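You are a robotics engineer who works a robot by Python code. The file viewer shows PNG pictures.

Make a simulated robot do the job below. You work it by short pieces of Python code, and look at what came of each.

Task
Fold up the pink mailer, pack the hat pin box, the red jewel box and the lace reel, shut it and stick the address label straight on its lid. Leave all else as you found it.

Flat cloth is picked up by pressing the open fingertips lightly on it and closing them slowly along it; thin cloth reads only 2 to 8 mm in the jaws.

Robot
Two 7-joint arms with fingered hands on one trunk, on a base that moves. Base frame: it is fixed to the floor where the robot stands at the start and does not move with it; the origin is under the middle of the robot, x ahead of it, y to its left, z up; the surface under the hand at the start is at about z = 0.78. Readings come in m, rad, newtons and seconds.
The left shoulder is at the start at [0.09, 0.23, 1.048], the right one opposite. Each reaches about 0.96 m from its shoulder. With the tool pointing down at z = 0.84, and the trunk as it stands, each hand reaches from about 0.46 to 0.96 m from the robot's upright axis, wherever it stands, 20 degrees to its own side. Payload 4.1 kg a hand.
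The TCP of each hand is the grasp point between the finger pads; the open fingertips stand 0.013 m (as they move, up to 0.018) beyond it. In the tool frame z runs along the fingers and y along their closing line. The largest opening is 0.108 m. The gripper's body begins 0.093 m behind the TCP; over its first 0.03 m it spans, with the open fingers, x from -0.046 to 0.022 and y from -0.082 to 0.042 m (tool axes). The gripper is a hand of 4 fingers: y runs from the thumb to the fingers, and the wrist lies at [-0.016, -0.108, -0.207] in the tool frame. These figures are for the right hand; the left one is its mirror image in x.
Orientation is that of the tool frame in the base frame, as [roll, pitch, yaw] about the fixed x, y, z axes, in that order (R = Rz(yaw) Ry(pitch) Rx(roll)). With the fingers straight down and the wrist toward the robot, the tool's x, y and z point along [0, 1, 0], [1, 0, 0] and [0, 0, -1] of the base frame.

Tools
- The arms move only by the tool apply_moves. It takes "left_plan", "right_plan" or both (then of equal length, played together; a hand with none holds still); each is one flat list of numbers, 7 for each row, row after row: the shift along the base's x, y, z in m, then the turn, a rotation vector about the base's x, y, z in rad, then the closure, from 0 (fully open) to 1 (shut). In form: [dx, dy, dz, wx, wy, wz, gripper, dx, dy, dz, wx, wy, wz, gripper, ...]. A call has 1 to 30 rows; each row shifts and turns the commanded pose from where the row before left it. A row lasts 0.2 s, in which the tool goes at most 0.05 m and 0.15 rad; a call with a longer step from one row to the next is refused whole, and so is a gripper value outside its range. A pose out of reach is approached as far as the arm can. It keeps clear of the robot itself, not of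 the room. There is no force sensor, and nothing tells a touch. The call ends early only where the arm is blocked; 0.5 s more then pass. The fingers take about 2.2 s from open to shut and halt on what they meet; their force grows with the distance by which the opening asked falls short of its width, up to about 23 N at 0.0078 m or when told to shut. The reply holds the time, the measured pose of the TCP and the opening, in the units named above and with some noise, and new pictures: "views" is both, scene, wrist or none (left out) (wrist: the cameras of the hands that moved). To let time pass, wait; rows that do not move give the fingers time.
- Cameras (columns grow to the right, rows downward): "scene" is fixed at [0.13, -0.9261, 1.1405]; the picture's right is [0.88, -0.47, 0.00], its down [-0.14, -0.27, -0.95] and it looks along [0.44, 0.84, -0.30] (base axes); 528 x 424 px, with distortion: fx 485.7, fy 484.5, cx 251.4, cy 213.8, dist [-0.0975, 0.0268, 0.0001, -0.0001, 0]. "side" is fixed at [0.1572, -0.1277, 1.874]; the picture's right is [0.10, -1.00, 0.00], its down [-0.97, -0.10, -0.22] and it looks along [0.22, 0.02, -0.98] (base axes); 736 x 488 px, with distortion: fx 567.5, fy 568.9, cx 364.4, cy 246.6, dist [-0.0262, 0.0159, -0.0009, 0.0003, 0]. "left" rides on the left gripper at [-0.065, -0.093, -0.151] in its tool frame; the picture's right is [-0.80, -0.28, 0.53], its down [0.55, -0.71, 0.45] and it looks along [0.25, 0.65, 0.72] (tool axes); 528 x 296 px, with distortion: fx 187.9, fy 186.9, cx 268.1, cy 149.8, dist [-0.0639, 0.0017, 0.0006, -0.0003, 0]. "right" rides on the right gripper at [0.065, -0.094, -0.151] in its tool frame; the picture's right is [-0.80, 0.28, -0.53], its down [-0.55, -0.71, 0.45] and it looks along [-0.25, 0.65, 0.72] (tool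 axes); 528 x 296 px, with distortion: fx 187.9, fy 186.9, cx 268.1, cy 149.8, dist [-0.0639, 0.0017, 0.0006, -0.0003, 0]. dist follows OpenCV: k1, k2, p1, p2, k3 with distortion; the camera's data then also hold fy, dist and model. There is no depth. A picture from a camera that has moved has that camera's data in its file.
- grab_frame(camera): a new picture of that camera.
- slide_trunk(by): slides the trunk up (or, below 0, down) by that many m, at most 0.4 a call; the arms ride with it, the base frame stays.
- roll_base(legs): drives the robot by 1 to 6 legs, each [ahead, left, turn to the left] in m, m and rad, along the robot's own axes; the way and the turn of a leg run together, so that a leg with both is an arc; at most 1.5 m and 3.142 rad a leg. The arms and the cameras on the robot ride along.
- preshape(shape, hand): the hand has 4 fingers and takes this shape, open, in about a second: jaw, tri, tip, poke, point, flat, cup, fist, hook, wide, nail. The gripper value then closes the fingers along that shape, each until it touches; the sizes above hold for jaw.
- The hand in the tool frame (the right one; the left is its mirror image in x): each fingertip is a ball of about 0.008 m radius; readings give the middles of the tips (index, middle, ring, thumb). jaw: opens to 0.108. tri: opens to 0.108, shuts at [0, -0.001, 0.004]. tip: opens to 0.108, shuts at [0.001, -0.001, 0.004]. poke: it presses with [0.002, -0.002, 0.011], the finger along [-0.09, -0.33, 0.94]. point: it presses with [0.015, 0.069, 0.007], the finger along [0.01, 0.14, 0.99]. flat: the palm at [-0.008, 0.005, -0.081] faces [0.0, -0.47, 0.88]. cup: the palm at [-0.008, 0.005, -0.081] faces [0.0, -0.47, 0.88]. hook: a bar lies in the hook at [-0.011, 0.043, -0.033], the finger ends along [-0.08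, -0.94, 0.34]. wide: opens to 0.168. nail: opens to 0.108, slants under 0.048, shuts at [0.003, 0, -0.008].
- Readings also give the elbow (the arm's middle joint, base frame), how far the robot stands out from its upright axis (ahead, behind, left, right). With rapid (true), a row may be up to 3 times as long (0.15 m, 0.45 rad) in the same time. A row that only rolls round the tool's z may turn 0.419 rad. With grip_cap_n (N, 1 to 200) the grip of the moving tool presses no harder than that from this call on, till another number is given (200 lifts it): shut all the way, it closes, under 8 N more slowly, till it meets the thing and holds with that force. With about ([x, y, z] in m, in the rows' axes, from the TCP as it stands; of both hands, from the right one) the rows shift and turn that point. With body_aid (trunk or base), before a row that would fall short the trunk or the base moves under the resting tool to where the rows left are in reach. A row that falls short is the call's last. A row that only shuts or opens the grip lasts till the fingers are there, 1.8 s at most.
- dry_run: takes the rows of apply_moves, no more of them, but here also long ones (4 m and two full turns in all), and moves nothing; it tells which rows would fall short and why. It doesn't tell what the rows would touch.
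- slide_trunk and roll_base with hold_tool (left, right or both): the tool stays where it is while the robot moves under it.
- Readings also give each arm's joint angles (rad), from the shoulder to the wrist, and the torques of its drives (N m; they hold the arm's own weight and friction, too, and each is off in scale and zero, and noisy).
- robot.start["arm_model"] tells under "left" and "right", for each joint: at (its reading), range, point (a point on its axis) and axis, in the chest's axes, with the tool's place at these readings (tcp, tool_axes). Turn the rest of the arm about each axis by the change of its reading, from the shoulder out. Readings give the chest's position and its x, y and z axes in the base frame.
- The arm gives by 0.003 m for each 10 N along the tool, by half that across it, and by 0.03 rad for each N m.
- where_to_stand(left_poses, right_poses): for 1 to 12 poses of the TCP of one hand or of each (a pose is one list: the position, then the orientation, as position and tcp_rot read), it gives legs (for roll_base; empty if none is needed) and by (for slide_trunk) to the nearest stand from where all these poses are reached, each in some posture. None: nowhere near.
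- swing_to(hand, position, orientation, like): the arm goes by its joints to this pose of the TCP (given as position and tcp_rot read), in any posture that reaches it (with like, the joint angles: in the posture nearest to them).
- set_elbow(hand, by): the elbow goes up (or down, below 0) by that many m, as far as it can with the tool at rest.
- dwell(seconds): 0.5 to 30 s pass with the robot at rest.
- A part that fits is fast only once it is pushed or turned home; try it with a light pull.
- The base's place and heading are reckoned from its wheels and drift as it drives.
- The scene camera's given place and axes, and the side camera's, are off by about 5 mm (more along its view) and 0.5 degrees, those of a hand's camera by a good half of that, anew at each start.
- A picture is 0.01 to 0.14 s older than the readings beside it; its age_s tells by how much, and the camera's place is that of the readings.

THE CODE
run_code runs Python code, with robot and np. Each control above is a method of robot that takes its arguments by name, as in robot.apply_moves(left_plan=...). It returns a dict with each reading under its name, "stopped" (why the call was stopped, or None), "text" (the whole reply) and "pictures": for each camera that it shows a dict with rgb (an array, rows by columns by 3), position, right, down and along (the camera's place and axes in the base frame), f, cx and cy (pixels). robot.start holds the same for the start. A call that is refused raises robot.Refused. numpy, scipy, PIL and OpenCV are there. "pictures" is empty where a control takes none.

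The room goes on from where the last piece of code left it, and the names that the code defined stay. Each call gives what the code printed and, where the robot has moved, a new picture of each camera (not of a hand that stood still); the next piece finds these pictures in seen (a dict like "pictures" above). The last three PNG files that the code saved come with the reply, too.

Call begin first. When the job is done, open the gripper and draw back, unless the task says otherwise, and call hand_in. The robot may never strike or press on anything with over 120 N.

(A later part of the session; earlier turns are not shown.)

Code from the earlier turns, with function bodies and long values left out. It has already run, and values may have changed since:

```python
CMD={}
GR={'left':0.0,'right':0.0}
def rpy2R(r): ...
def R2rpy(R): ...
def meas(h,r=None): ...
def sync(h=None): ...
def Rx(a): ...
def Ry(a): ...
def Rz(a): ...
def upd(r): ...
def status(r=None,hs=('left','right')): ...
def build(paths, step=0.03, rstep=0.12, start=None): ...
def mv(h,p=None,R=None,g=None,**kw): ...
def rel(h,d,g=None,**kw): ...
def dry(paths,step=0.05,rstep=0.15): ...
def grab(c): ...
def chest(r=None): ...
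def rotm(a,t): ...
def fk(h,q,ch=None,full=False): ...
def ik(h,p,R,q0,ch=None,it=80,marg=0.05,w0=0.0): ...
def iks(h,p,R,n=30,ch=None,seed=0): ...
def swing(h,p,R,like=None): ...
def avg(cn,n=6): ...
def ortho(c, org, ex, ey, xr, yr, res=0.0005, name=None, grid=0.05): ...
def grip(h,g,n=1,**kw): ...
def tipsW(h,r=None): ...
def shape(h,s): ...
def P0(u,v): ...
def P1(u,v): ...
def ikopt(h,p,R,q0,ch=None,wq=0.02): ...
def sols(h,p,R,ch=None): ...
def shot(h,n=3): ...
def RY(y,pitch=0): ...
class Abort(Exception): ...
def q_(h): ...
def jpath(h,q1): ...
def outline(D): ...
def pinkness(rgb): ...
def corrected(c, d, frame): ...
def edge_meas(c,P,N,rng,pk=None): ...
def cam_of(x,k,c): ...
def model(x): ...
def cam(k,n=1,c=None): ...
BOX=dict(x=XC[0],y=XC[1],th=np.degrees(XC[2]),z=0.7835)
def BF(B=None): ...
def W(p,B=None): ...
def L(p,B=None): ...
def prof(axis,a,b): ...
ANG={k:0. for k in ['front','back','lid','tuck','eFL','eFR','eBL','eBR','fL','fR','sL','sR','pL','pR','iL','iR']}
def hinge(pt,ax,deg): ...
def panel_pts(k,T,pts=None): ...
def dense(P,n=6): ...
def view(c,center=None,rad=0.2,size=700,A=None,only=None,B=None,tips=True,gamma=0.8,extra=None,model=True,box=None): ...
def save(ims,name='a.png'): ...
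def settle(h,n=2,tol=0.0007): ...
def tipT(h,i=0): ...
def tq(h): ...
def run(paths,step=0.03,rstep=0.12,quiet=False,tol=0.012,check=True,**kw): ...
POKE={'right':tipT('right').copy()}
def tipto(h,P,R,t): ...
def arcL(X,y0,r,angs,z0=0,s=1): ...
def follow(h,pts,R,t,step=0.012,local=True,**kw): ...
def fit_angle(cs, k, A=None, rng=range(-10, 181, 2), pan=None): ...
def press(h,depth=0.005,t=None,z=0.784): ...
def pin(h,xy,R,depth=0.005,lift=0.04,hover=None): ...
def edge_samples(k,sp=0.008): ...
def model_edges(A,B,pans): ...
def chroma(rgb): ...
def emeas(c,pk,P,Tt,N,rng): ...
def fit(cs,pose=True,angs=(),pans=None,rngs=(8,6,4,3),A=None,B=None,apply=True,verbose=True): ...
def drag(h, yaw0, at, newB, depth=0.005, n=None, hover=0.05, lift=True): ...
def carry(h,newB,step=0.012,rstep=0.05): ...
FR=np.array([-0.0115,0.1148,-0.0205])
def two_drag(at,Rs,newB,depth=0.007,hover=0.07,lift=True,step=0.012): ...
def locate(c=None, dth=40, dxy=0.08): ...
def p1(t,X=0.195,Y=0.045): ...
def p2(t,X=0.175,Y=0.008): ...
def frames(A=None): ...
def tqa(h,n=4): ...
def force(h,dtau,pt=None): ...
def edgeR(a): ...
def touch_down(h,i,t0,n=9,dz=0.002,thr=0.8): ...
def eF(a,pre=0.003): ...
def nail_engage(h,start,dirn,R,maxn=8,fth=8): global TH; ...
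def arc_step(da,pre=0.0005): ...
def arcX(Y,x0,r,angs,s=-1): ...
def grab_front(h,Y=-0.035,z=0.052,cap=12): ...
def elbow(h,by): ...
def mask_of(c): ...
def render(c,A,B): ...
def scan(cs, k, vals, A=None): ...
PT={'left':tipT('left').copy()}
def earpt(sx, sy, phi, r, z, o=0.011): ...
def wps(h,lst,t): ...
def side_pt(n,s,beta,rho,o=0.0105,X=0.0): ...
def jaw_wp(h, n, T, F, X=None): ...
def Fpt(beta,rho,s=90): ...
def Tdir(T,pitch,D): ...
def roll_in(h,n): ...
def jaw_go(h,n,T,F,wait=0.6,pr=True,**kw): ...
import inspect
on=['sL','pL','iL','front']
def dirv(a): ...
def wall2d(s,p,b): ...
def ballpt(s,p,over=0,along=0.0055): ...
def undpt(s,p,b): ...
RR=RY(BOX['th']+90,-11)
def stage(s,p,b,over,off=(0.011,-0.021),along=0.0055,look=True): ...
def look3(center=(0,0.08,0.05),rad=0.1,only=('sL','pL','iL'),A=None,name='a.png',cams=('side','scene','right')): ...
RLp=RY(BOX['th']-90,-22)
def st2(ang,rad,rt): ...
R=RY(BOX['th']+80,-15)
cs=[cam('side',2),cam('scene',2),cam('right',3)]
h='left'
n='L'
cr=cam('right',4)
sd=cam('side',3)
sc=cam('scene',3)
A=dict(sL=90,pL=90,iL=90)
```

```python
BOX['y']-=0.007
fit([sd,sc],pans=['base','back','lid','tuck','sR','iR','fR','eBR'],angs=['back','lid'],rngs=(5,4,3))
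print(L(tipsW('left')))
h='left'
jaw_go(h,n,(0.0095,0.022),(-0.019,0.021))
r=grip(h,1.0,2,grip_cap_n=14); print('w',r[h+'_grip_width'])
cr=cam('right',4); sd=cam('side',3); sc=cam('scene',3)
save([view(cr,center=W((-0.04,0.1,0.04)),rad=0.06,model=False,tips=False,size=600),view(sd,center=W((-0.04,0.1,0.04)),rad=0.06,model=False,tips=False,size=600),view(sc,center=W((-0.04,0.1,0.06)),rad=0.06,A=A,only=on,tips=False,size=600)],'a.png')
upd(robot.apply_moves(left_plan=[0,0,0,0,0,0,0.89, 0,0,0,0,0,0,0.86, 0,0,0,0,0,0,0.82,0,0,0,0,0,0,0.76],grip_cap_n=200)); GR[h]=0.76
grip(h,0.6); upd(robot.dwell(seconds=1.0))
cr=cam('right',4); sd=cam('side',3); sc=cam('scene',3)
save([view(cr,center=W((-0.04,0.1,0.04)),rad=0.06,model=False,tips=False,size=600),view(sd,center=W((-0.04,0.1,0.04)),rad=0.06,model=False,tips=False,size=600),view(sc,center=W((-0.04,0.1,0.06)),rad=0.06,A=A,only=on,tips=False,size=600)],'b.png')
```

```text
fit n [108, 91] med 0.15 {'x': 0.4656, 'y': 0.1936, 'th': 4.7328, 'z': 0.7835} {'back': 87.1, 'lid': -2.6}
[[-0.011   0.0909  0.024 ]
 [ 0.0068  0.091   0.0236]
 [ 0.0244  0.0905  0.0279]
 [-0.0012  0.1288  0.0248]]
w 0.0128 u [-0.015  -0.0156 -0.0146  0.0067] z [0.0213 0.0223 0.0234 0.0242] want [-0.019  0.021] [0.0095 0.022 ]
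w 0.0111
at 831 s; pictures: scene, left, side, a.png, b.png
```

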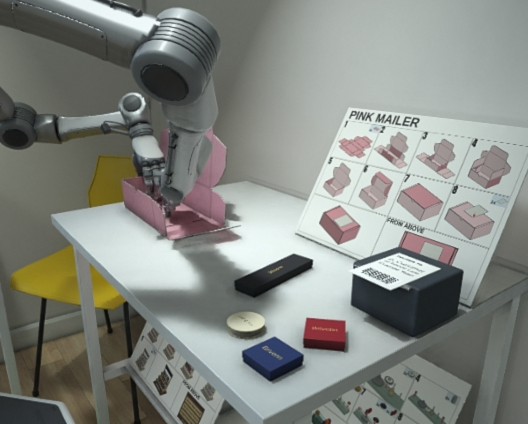

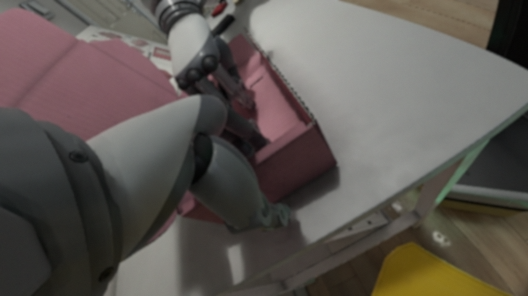

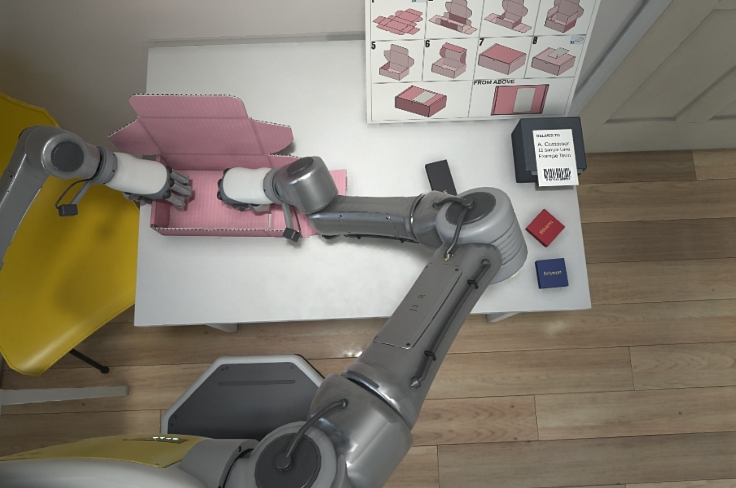

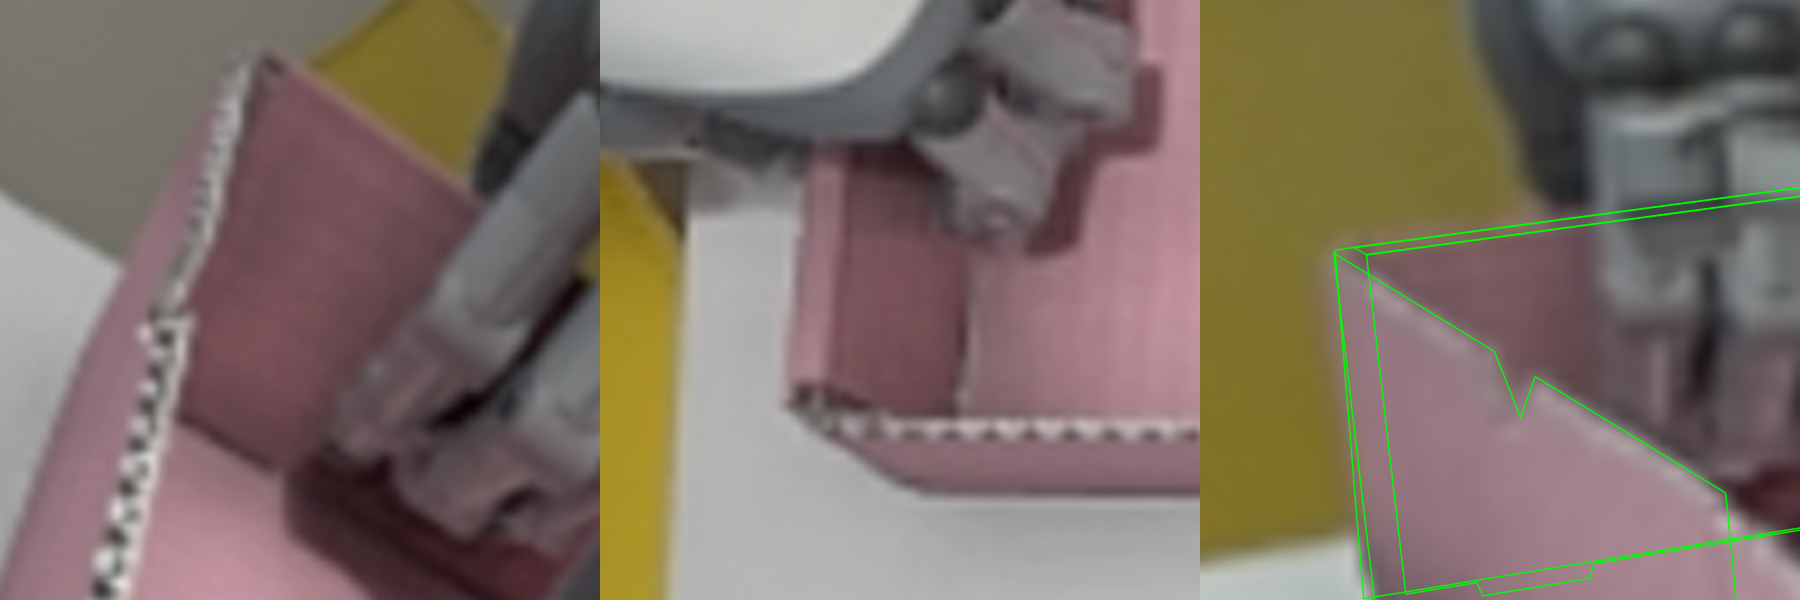

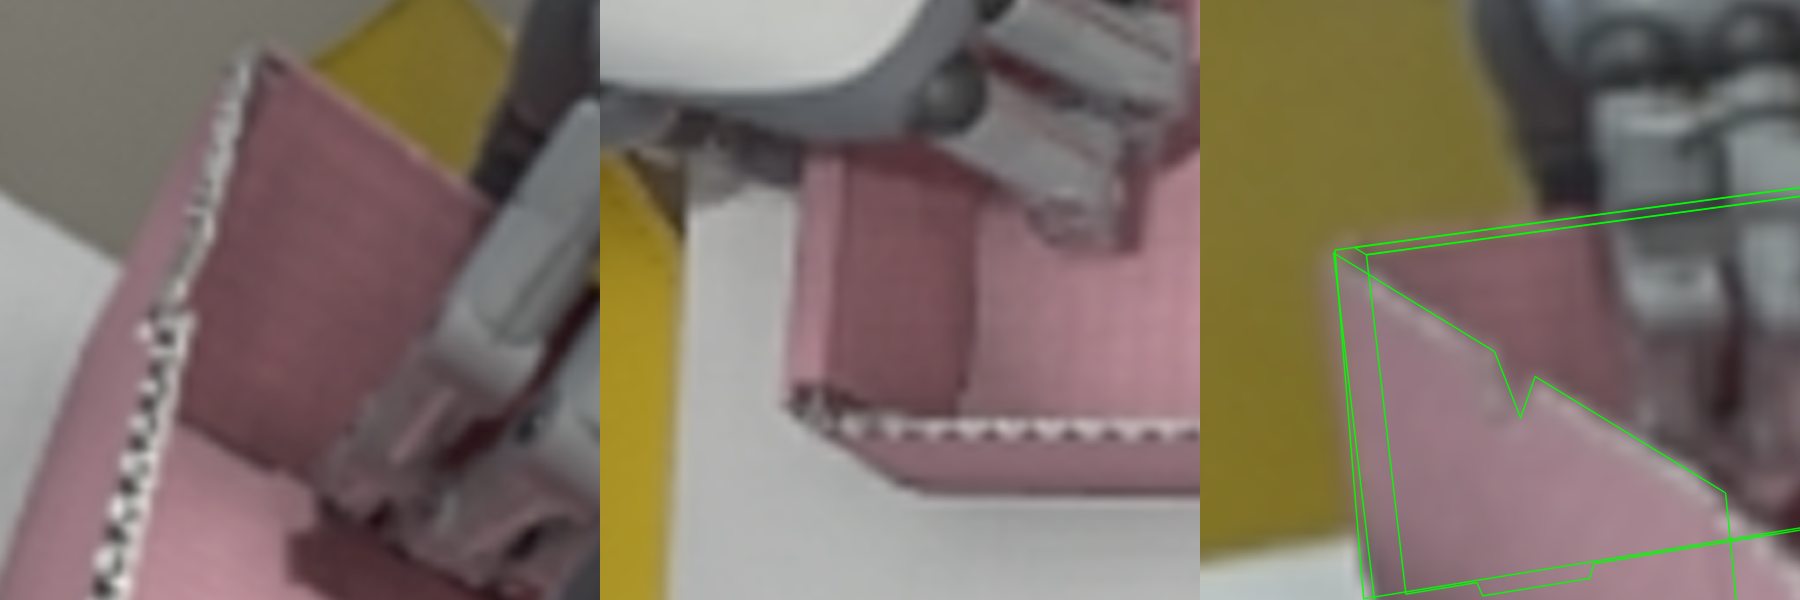

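```python
h='left'
rel(h,(0,0,0.1),step=0.02,quiet=True)
shape(h,'poke')
RLp=RY(BOX['th']-90,-20)
follow(h,[(0,0.104,0.105),(0,0.104,0.088)],RLp,POKE[h],step=0.015,quiet=True); settle(h)
tau0=tqa(h,2); sc0=cam('scene',4); cr0=cam('right',4)
for k in range(8):
    rel(h,(0,0,-0.002),quiet=True,check=False,tol=0.025); tau=tqa(h,1)
    pm,Rm=meas(h); print(k,L(CMD[h][0]+CMD[h][1]@POKE[h]),'meas',L(pm+Rm@POKE[h]),force(h,tau-tau0).round(1))
sc1=cam('scene',4); cr1=cam('right',4)
follow(h,[(0,0.104,0.085),(0,0.104,0.12)],RLp,POKE[h],step=0.008,quiet=True,tol=0.025)
sc2=cam('scene',4); cr2=cam('right',4)
save([view(c,center=W((-0.04,0.1,0.04)),rad=0.06,model=False,tips=False,size=600) for c in (cr0,cr1,cr2)],'a.png')
save([view(c,center=W((-0.04,0.1,0.06)),rad=0.06,A=A,only=on,tips=False,size=600) for c in (sc0,sc1,sc2)],'b.png')
```

```text
0 [-0.     0.104  0.086] meas [0.0003 0.1039 0.086 ] [-0.3 -0.8 -0.8]
1 [-0.     0.104  0.084] meas [0.0012 0.1041 0.0846] [ 0.2 -0.7 -0.9]
2 [-0.     0.104  0.082] meas [0.0026 0.1048 0.0826] [0.3 1.9 1.3]
3 [-0.     0.104  0.08 ] meas [0.0023 0.1042 0.0808] [0.3 1.1 0.9]
4 [-0.     0.104  0.078] meas [0.0014 0.1049 0.0798] [0.5 0.6 3.4]
5 [-0.     0.104  0.076] meas [0.0015 0.1038 0.078 ] [-1.   1.   8.1]
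6 [-0.     0.104  0.074] meas [0.0011 0.1039 0.0777] [0.1 0.8 9.7]
7 [-0.     0.104  0.072] meas [0.0022 0.1045 0.0788] [-0.6  0.2 12.1]
at 850 s; pictures: scene, left, side, a.png, b.png
```

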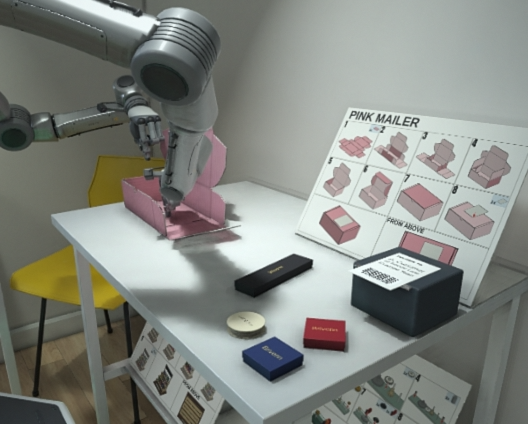

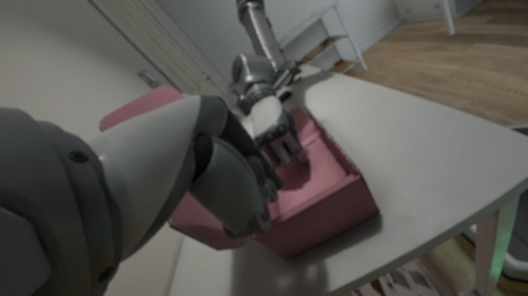

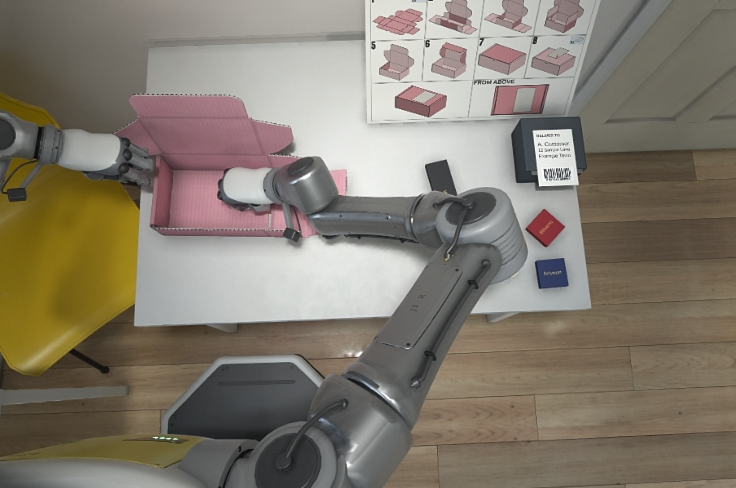

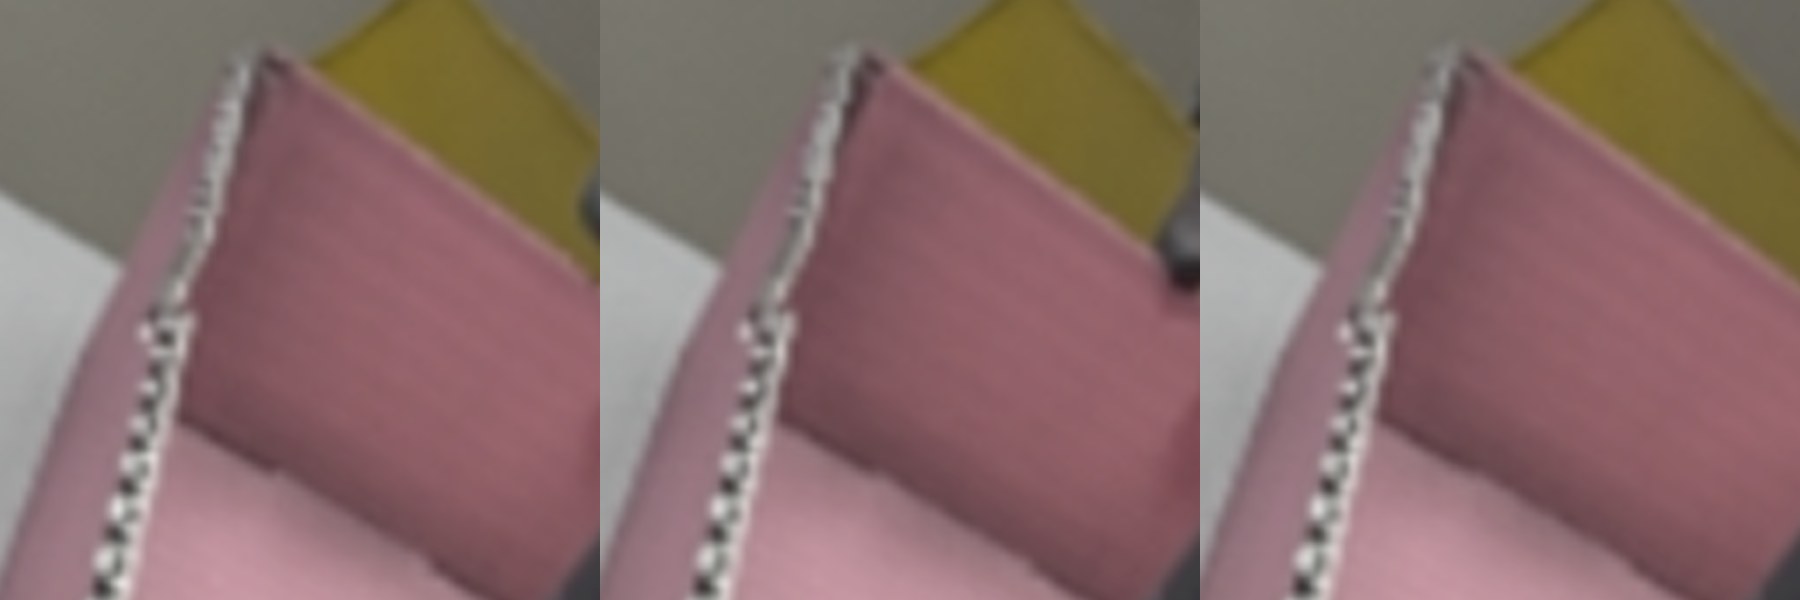

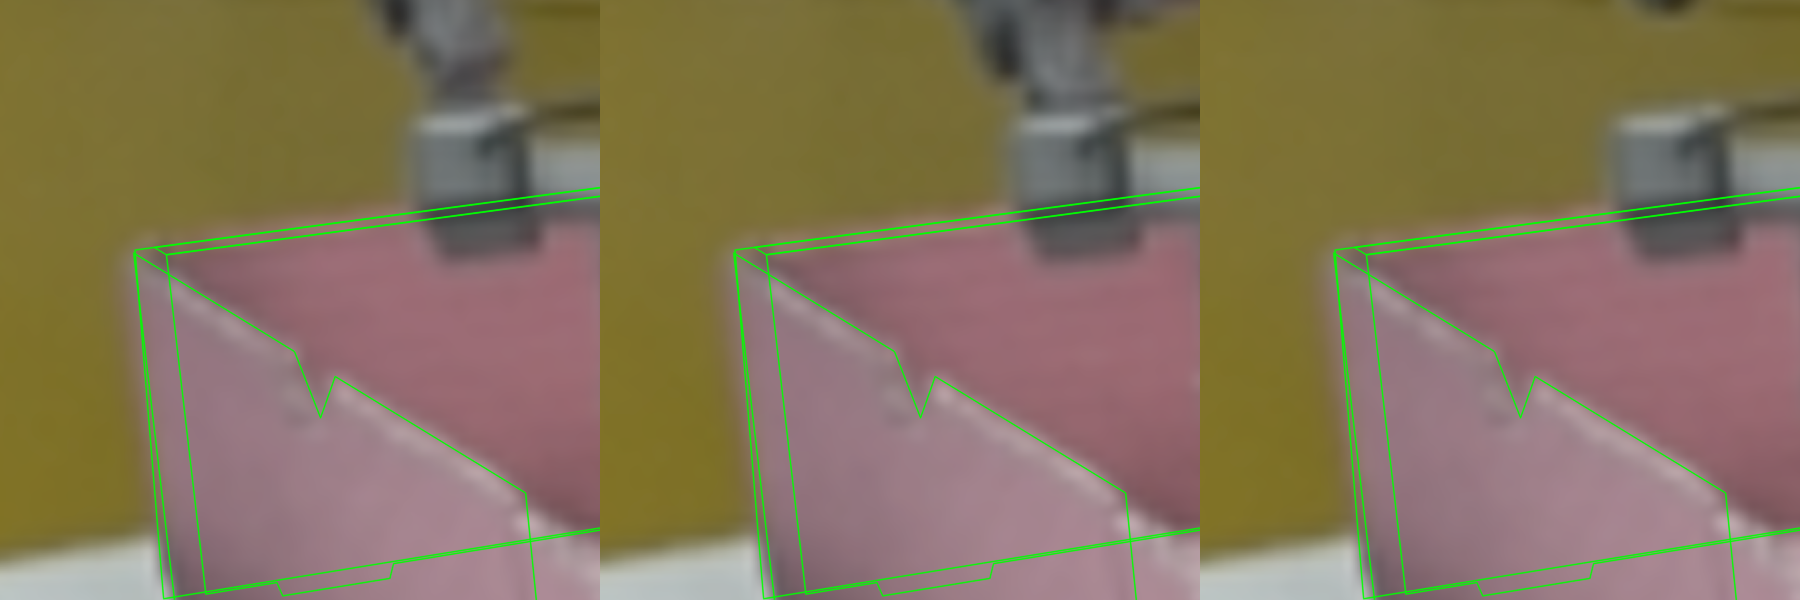

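```python
ANG.update(sL=90,pL=90,iL=90,front=87,pR=12.5,iR=12.5)
h='right'
rel(h,(0,0,0.03),tol=0.02,quiet=True)
run({h:[(CMD[h][0]+[0,0,0.09],None),(W((-0.02,-0.24,0.16)),RY(BOX['th']+88,-8))]},quiet=True)
shape(h,'point')
cs=[cam('side',2),cam('scene',2)]
fit(cs,pans=['base','back','lid','tuck','sR','iR','fR','eBR'],angs=['back','lid'],rngs=(5,4,3))
h='left'; R=RY(BOX['th']-18,-2)
p=tipto(h,W((0.0,0.033,0.006)),R,POKE[h])
for s in sols(h,p,R)[:4]: print(s)
run({h:[(W((-0.03,0.09,0.15)),RY(BOX['th']-55,-10)),(tipto(h,W((0.0,0.033,0.13)),R,POKE[h]),R)]})
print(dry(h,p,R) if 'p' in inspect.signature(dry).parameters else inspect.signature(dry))
```

```text
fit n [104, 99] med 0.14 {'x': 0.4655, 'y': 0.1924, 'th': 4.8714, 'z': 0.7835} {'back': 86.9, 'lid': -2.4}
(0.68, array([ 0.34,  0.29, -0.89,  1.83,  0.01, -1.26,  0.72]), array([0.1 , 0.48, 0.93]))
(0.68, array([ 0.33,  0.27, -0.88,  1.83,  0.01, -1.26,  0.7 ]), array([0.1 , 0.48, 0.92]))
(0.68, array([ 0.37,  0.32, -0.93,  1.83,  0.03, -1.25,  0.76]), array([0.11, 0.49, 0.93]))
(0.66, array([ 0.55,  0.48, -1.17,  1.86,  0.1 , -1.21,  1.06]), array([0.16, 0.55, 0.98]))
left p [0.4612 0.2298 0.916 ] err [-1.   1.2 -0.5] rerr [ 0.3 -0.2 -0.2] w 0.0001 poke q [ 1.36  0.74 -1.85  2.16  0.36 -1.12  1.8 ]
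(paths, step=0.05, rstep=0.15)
at 861 s; pictures: scene, right, left, side
```

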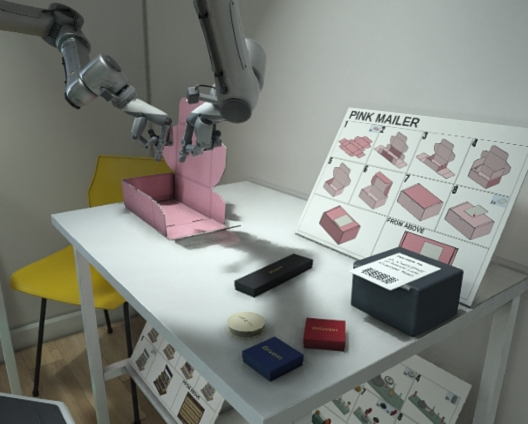

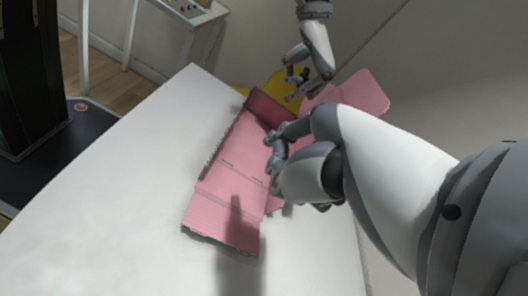

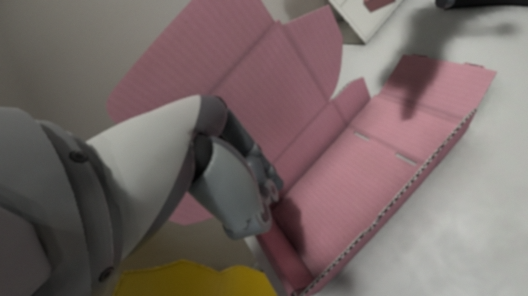

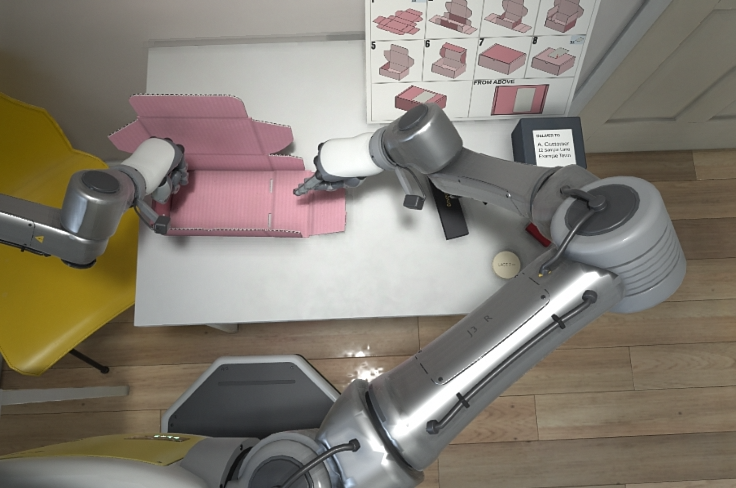

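```python
h='left'
pin(h,(0.0,0.033),R,depth=0.009,lift=0.0,hover=0.06)
h='right'
lst=[((0.09,-0.22,0.10),86,-8),((0.09,-0.19,0.03),88,-8),((0.088,-0.155,0.028),90,-8)]
run({h:wps(h,lst[:1],PT[h])}); settle(h)
run({h:wps(h,lst[1:],PT[h])},step=0.015); settle(h)
cs=[cam('side',2),cam('scene',2),cam('left',2)]
fit(cs[:2],pans=['base','back','lid','tuck','sR','iR','fR','eBR'],angs=['back','lid'],rngs=(5,4,3))
save([view(c,center=W((0.03,-0.1,0.05)),rad=0.16,size=600) for c in cs],'a.png')
```

```text
pin left tip local [-0.005   0.033   0.0076] bend [ 0.6 -3.8 -0.9] zerr 7.4
right p [ 0.5922 -0.0885  0.8735] err [ 1.9 -1.9 -0.5] rerr [0.3 0.3 0.1] w 0.0 point q [ 1.32  1.06 -2.16  1.23  0.09  0.83  0.98]
right p [ 0.5871 -0.0203  0.8035] err [-0.4  0.4  1.5] rerr [-0.3 -0.1  0.1] w 0.0 point q [ 1.21  0.86 -2.13  1.1   0.12  0.78  0.92]
fit n [112, 118] med 0.17 {'x': 0.4656, 'y': 0.1924, 'th': 4.8103, 'z': 0.7835} {'back': 86.9, 'lid': -2.4}
at 872 s; pictures: scene, right, left, side, a.png
```

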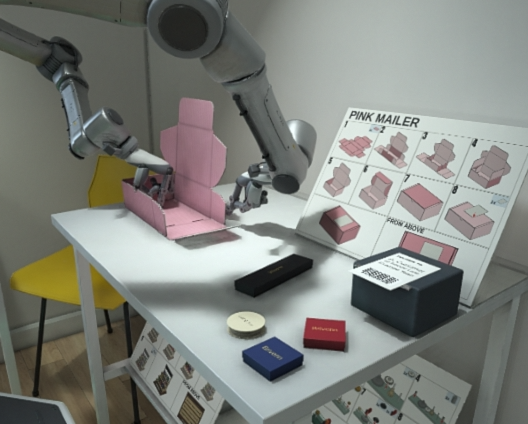

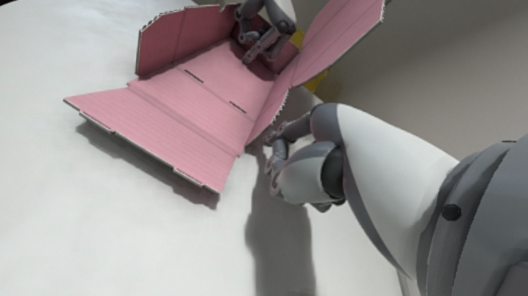

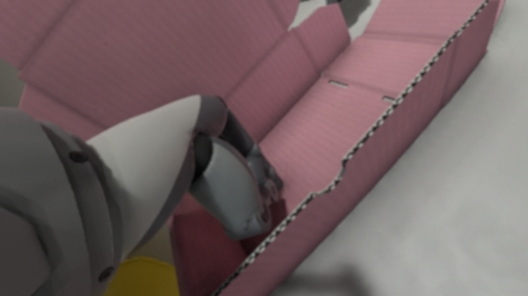

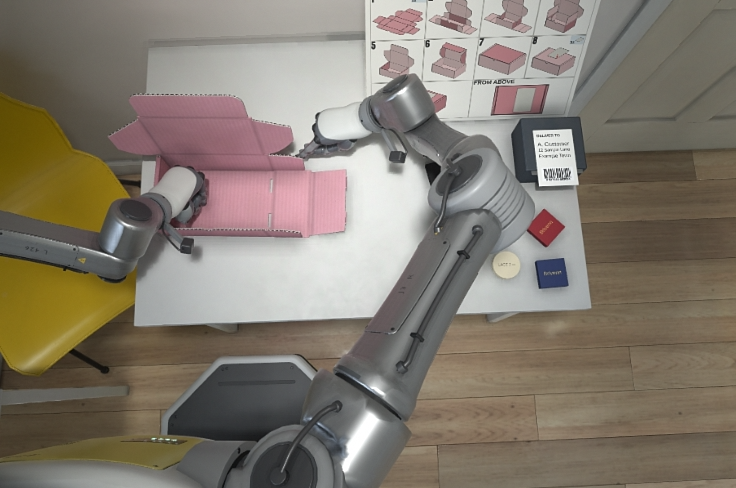

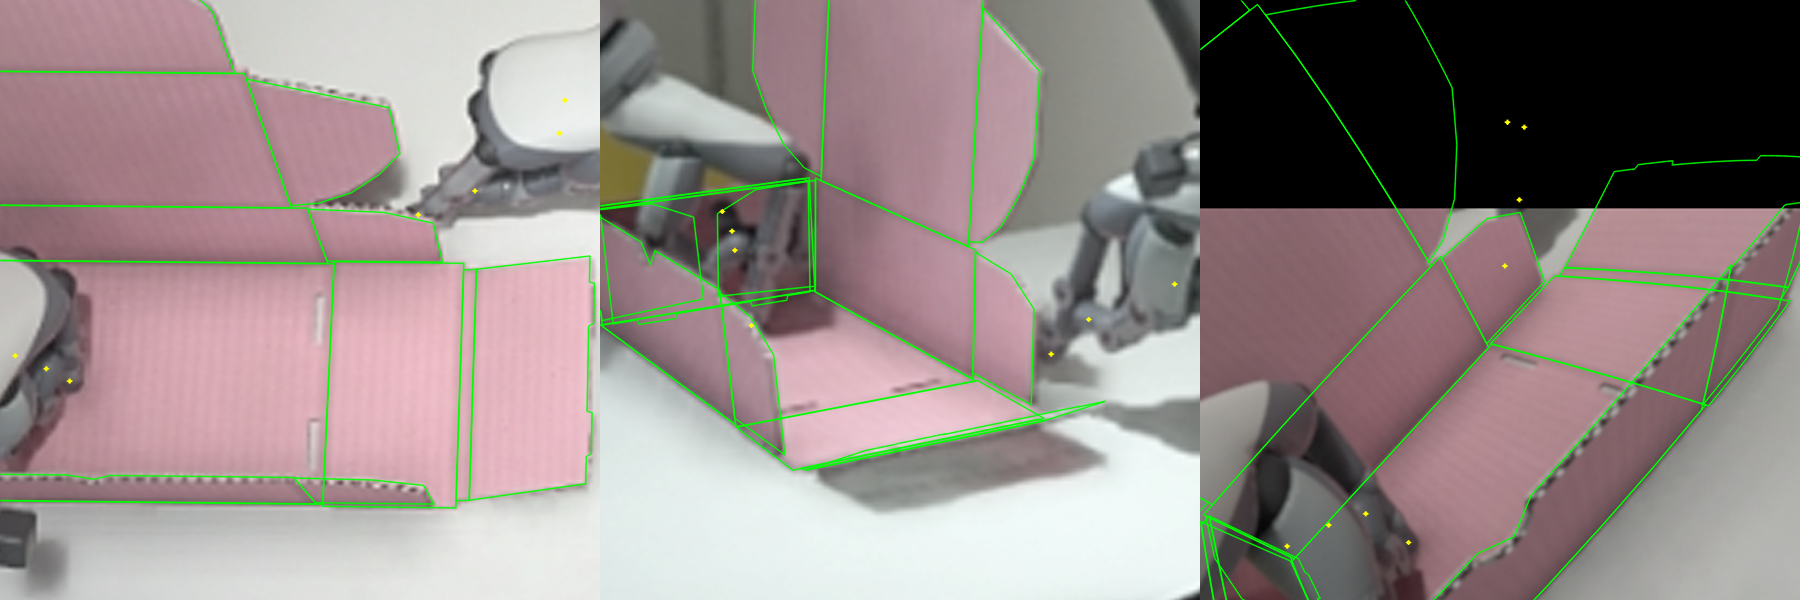

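```python
h='right'
lst=[(earpt(1,-1,f,0.048,z),y,-8) for f,z,y in [(5,.028,90),(20,.028,89),(35,.027,87),(50,.025,83),(65,.022,78),(80,.018,73),(90,.016,70)]]
run({h:wps(h,lst,PT[h])},step=0.008)
ANG['eBR']=90
cs=[cam('side',2),cam('scene',2),cam('right',2)]
save([view(c,center=W((0.03,-0.1,0.05)),rad=0.14,size=600) for c in cs],'a.png')
```

```text
right p [0.4924 0.0105 0.7914] err [-1.3  1.5  1.4] rerr [ 0.2  0.1 -0.3] w 0.0 point q [ 1.    1.08 -1.85  1.69  0.14  0.11  0.94]
at 876 s; pictures: scene, right, side, a.png
```

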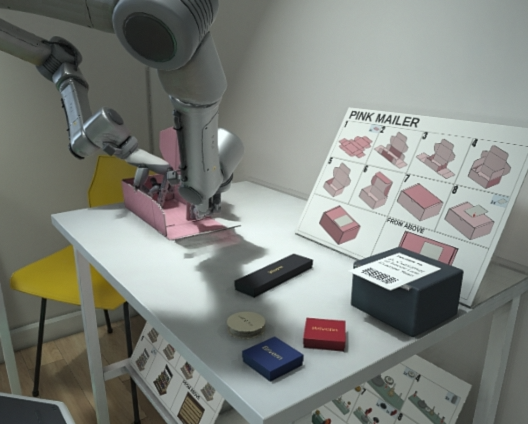

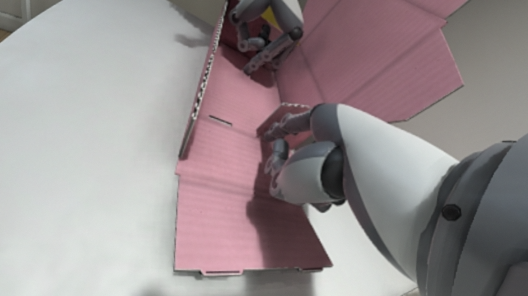

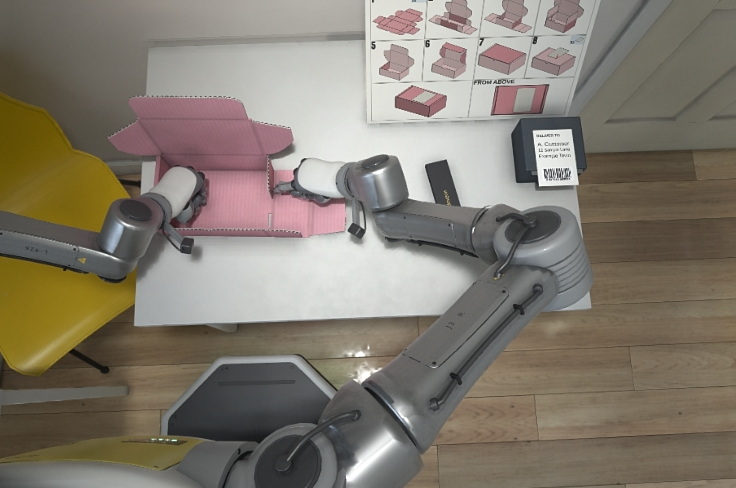

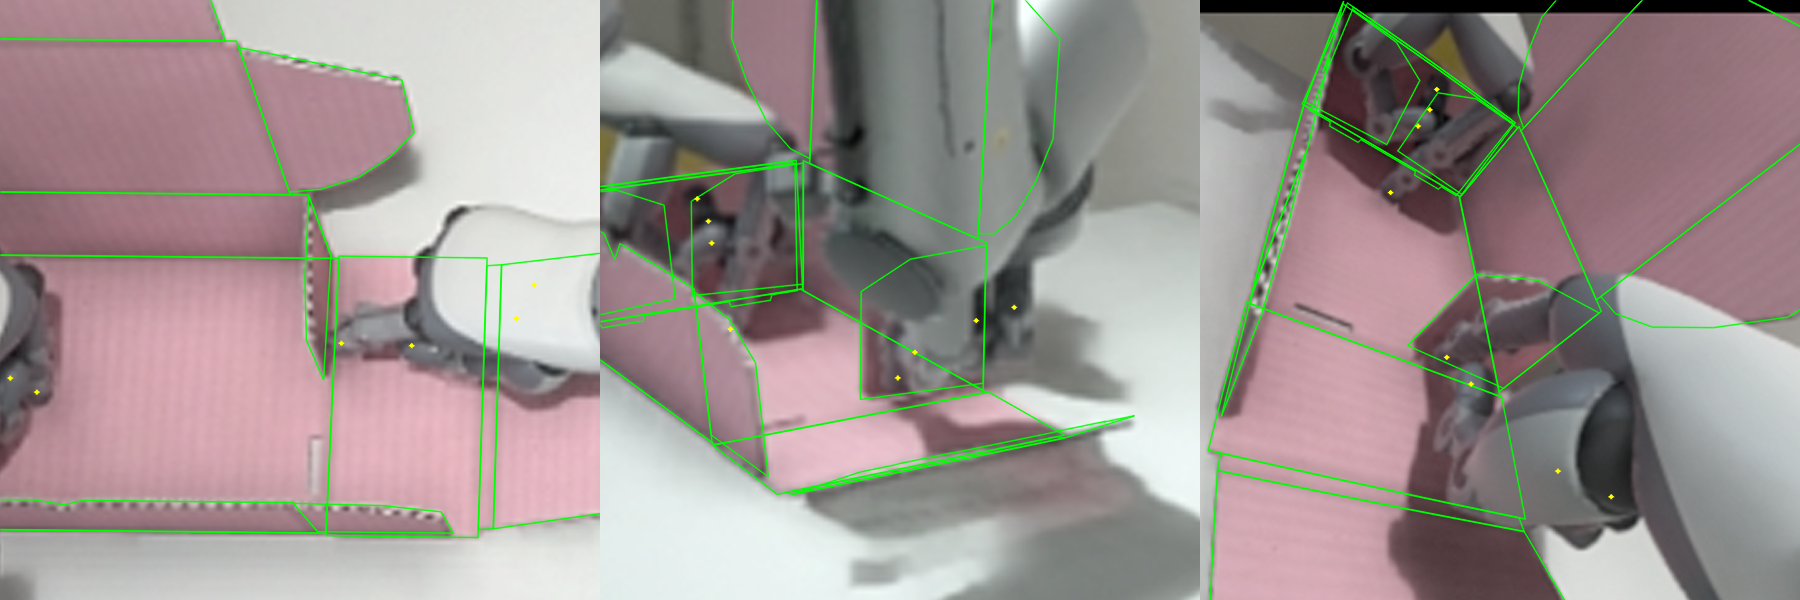

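```python
h='right'
lst=[((0.026,-0.110,0.015),68,-8),((0.026,-0.098,0.014),65,-8),((0.025,-0.086,0.014),62,-8),((0.024,-0.074,0.014),60,-8)]
run({h:wps(h,lst,PT[h])},step=0.006); settle(h)
cs=[cam('side',2),cam('left',2),cam('right',2)]
ANG['eBR']=132
fit([cs[0]],pose=False,angs=['eBR'],pans=['eBR'])
save([view(c,center=W((0.03,-0.1,0.05)),rad=0.12,size=600) for c in cs],'a.png')
lst=[(earpt(1,-1,f,0.056,0.016),y,-8) for f,y in [(125,62),(112,65),(100,68),(88,70),(72,74)]]
run({h:wps(h,lst,PT[h])},step=0.008)
cs=[cam('side',2),cam('left',2),cam('right',2)]
ANG['eBR']=90
fit([cs[0],cs[1]],pose=False,angs=['eBR'],pans=['eBR'])
save([view(c,center=W((0.03,-0.1,0.05)),rad=0.12,size=600) for c in cs],'b.png')
```

```text
right p [0.482  0.0532 0.7885] err [1.1 0.3 0.5] rerr [ 0.3 -0.2 -0.2] w 0.0 point q [ 0.86  1.03 -1.67  1.81  0.12 -0.18  1.  ]
fit n [11] med 0.39 {'x': 0.4656, 'y': 0.1924, 'th': 4.8103, 'z': 0.7835} {'eBR': 104.8}
right p [ 0.4983 -0.0072  0.7918] err [0.2 0.7 1.8] rerr [ 0.2 -0.2 -0.1] w 0.1039 point q [ 1.04  1.08 -1.92  1.64  0.15  0.22  0.89]
fit n [7, 5] med 0.42 {'x': 0.4656, 'y': 0.1924, 'th': 4.8103, 'z': 0.7835} {'eBR': 97.8}
at 883 s; pictures: scene, right, side, a.png, b.png
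```

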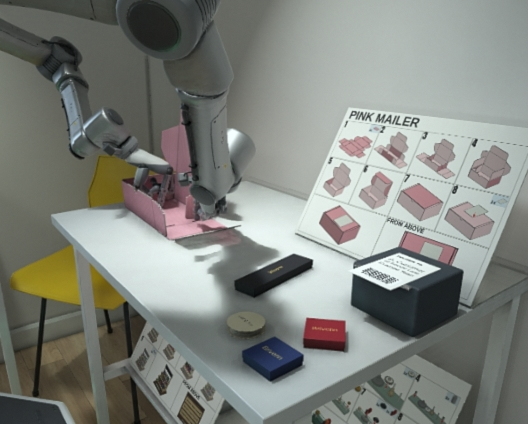

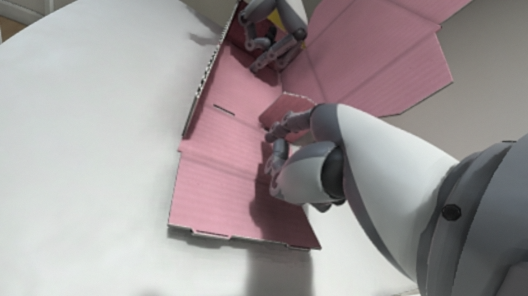

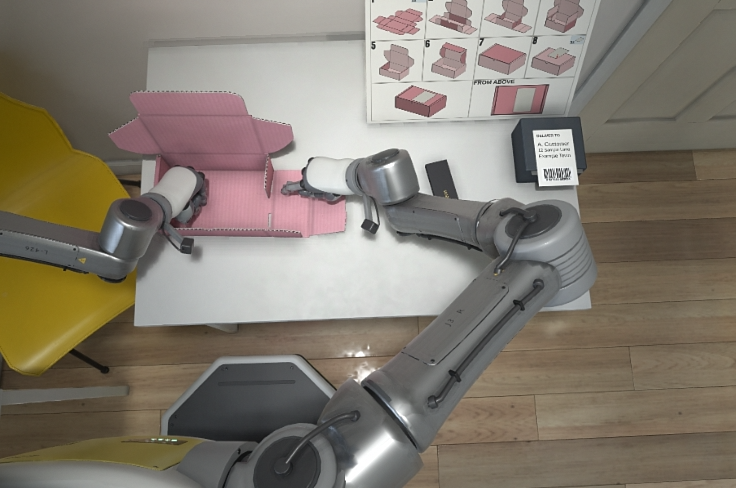

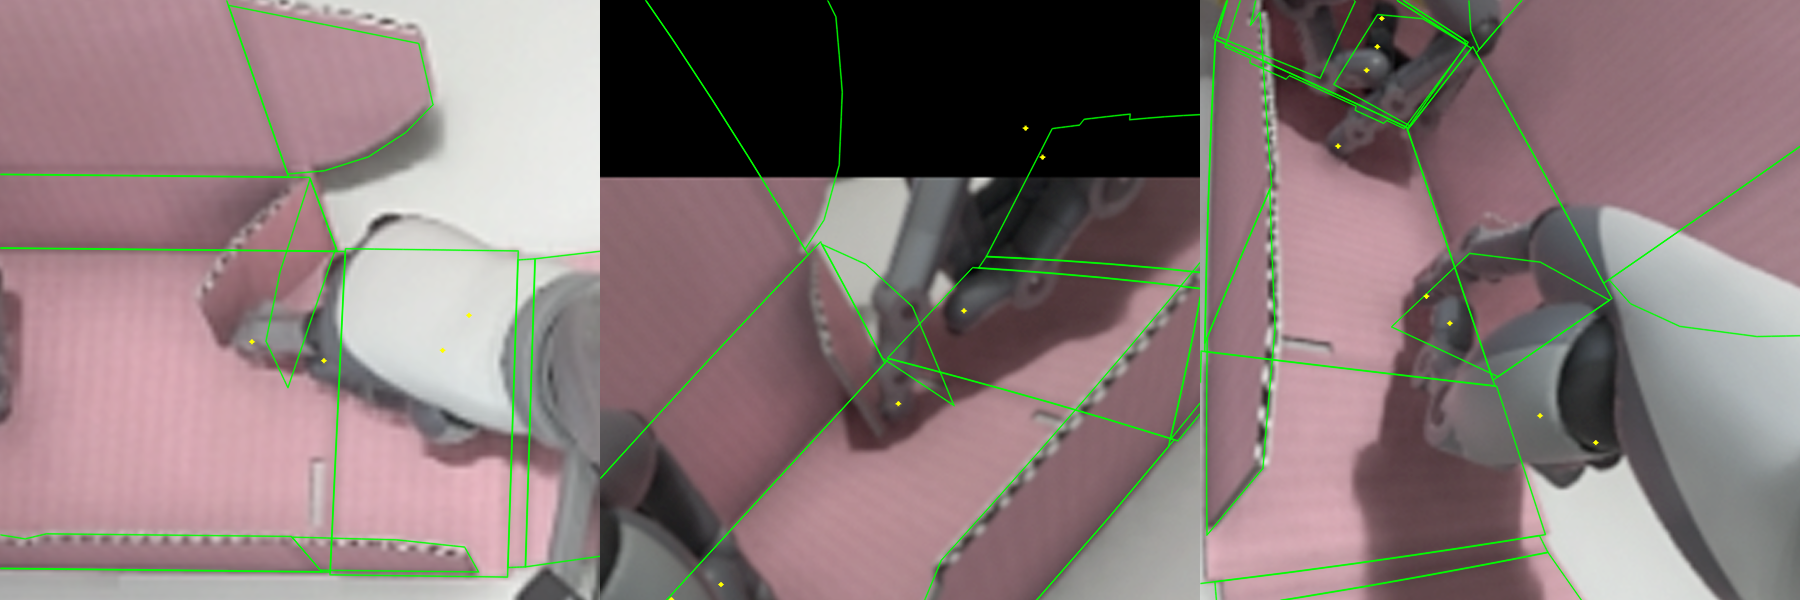

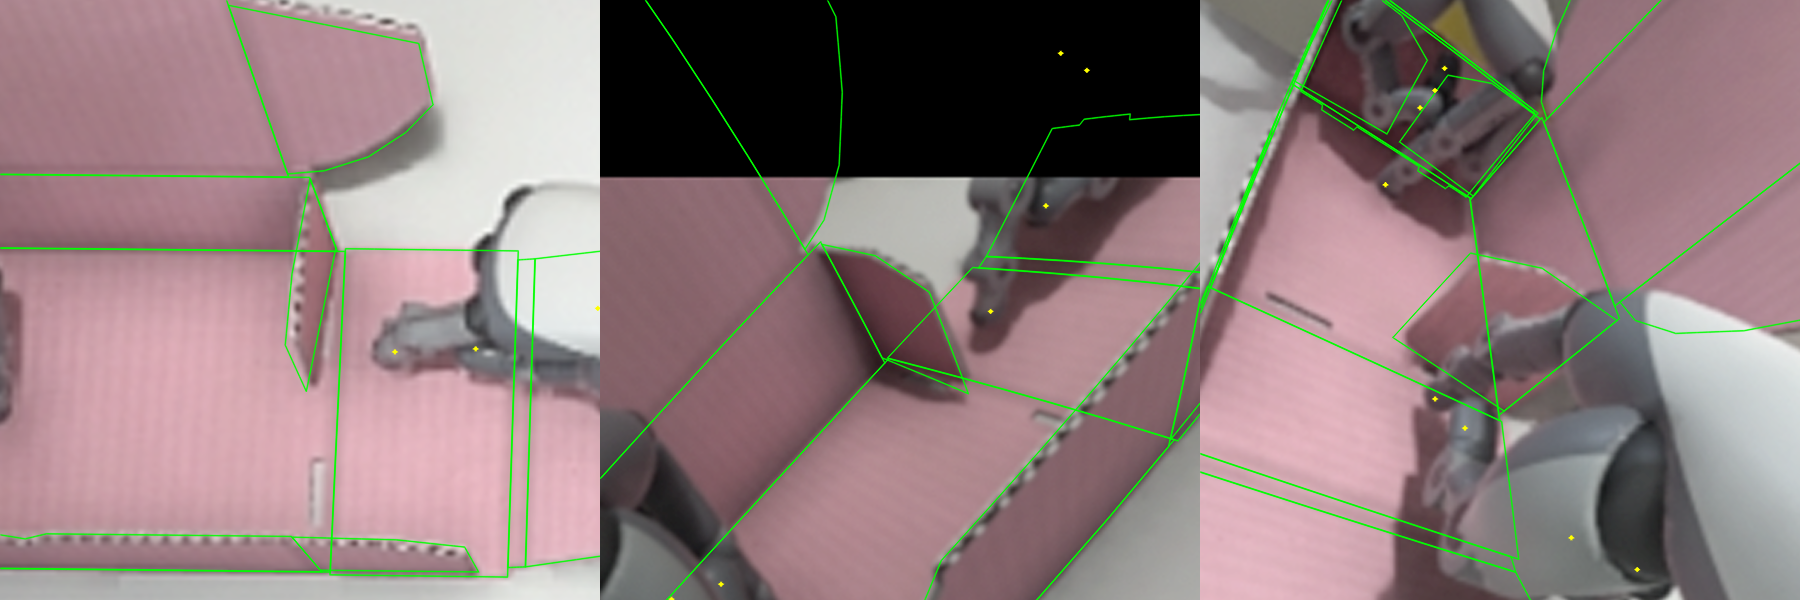

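```python
h='right'; ANG['eBR']=95
lst=[((0.015,-0.15,0.04),78,-8),((0.0,-0.2,0.10),82,-8),((-0.092,-0.22,0.10),85,-8),((-0.092,-0.195,0.035),85,-8),((-0.089,-0.155,0.028),85,-8)]
run({h:wps(h,lst[:3],PT[h])},step=0.025); settle(h)
run({h:wps(h,lst[3:],PT[h])},step=0.015); settle(h)
cs=[cam('side',2),cam('scene',2),cam('right',2)]
save([view(c,center=W((-0.03,-0.12,0.05)),rad=0.14,size=600) for c in cs],'a.png')
```

```text
right p [ 0.4059 -0.102   0.8758] err [-1.7  0.3  1.8] rerr [-0.1  0.   0. ] w 0.1039 point q [ 1.21  1.43 -2.12  1.9  -0.06  0.42  0.87]
right p [ 0.4063 -0.0374  0.8019] err [ 1.2 -0.2 -0.1] rerr [ 0.3  0.1 -0.1] w 0.1039 point q [ 1.03  1.22 -1.99  1.83  0.01  0.27  0.8 ]
at 889 s; pictures: scene, right, side, a.png
```

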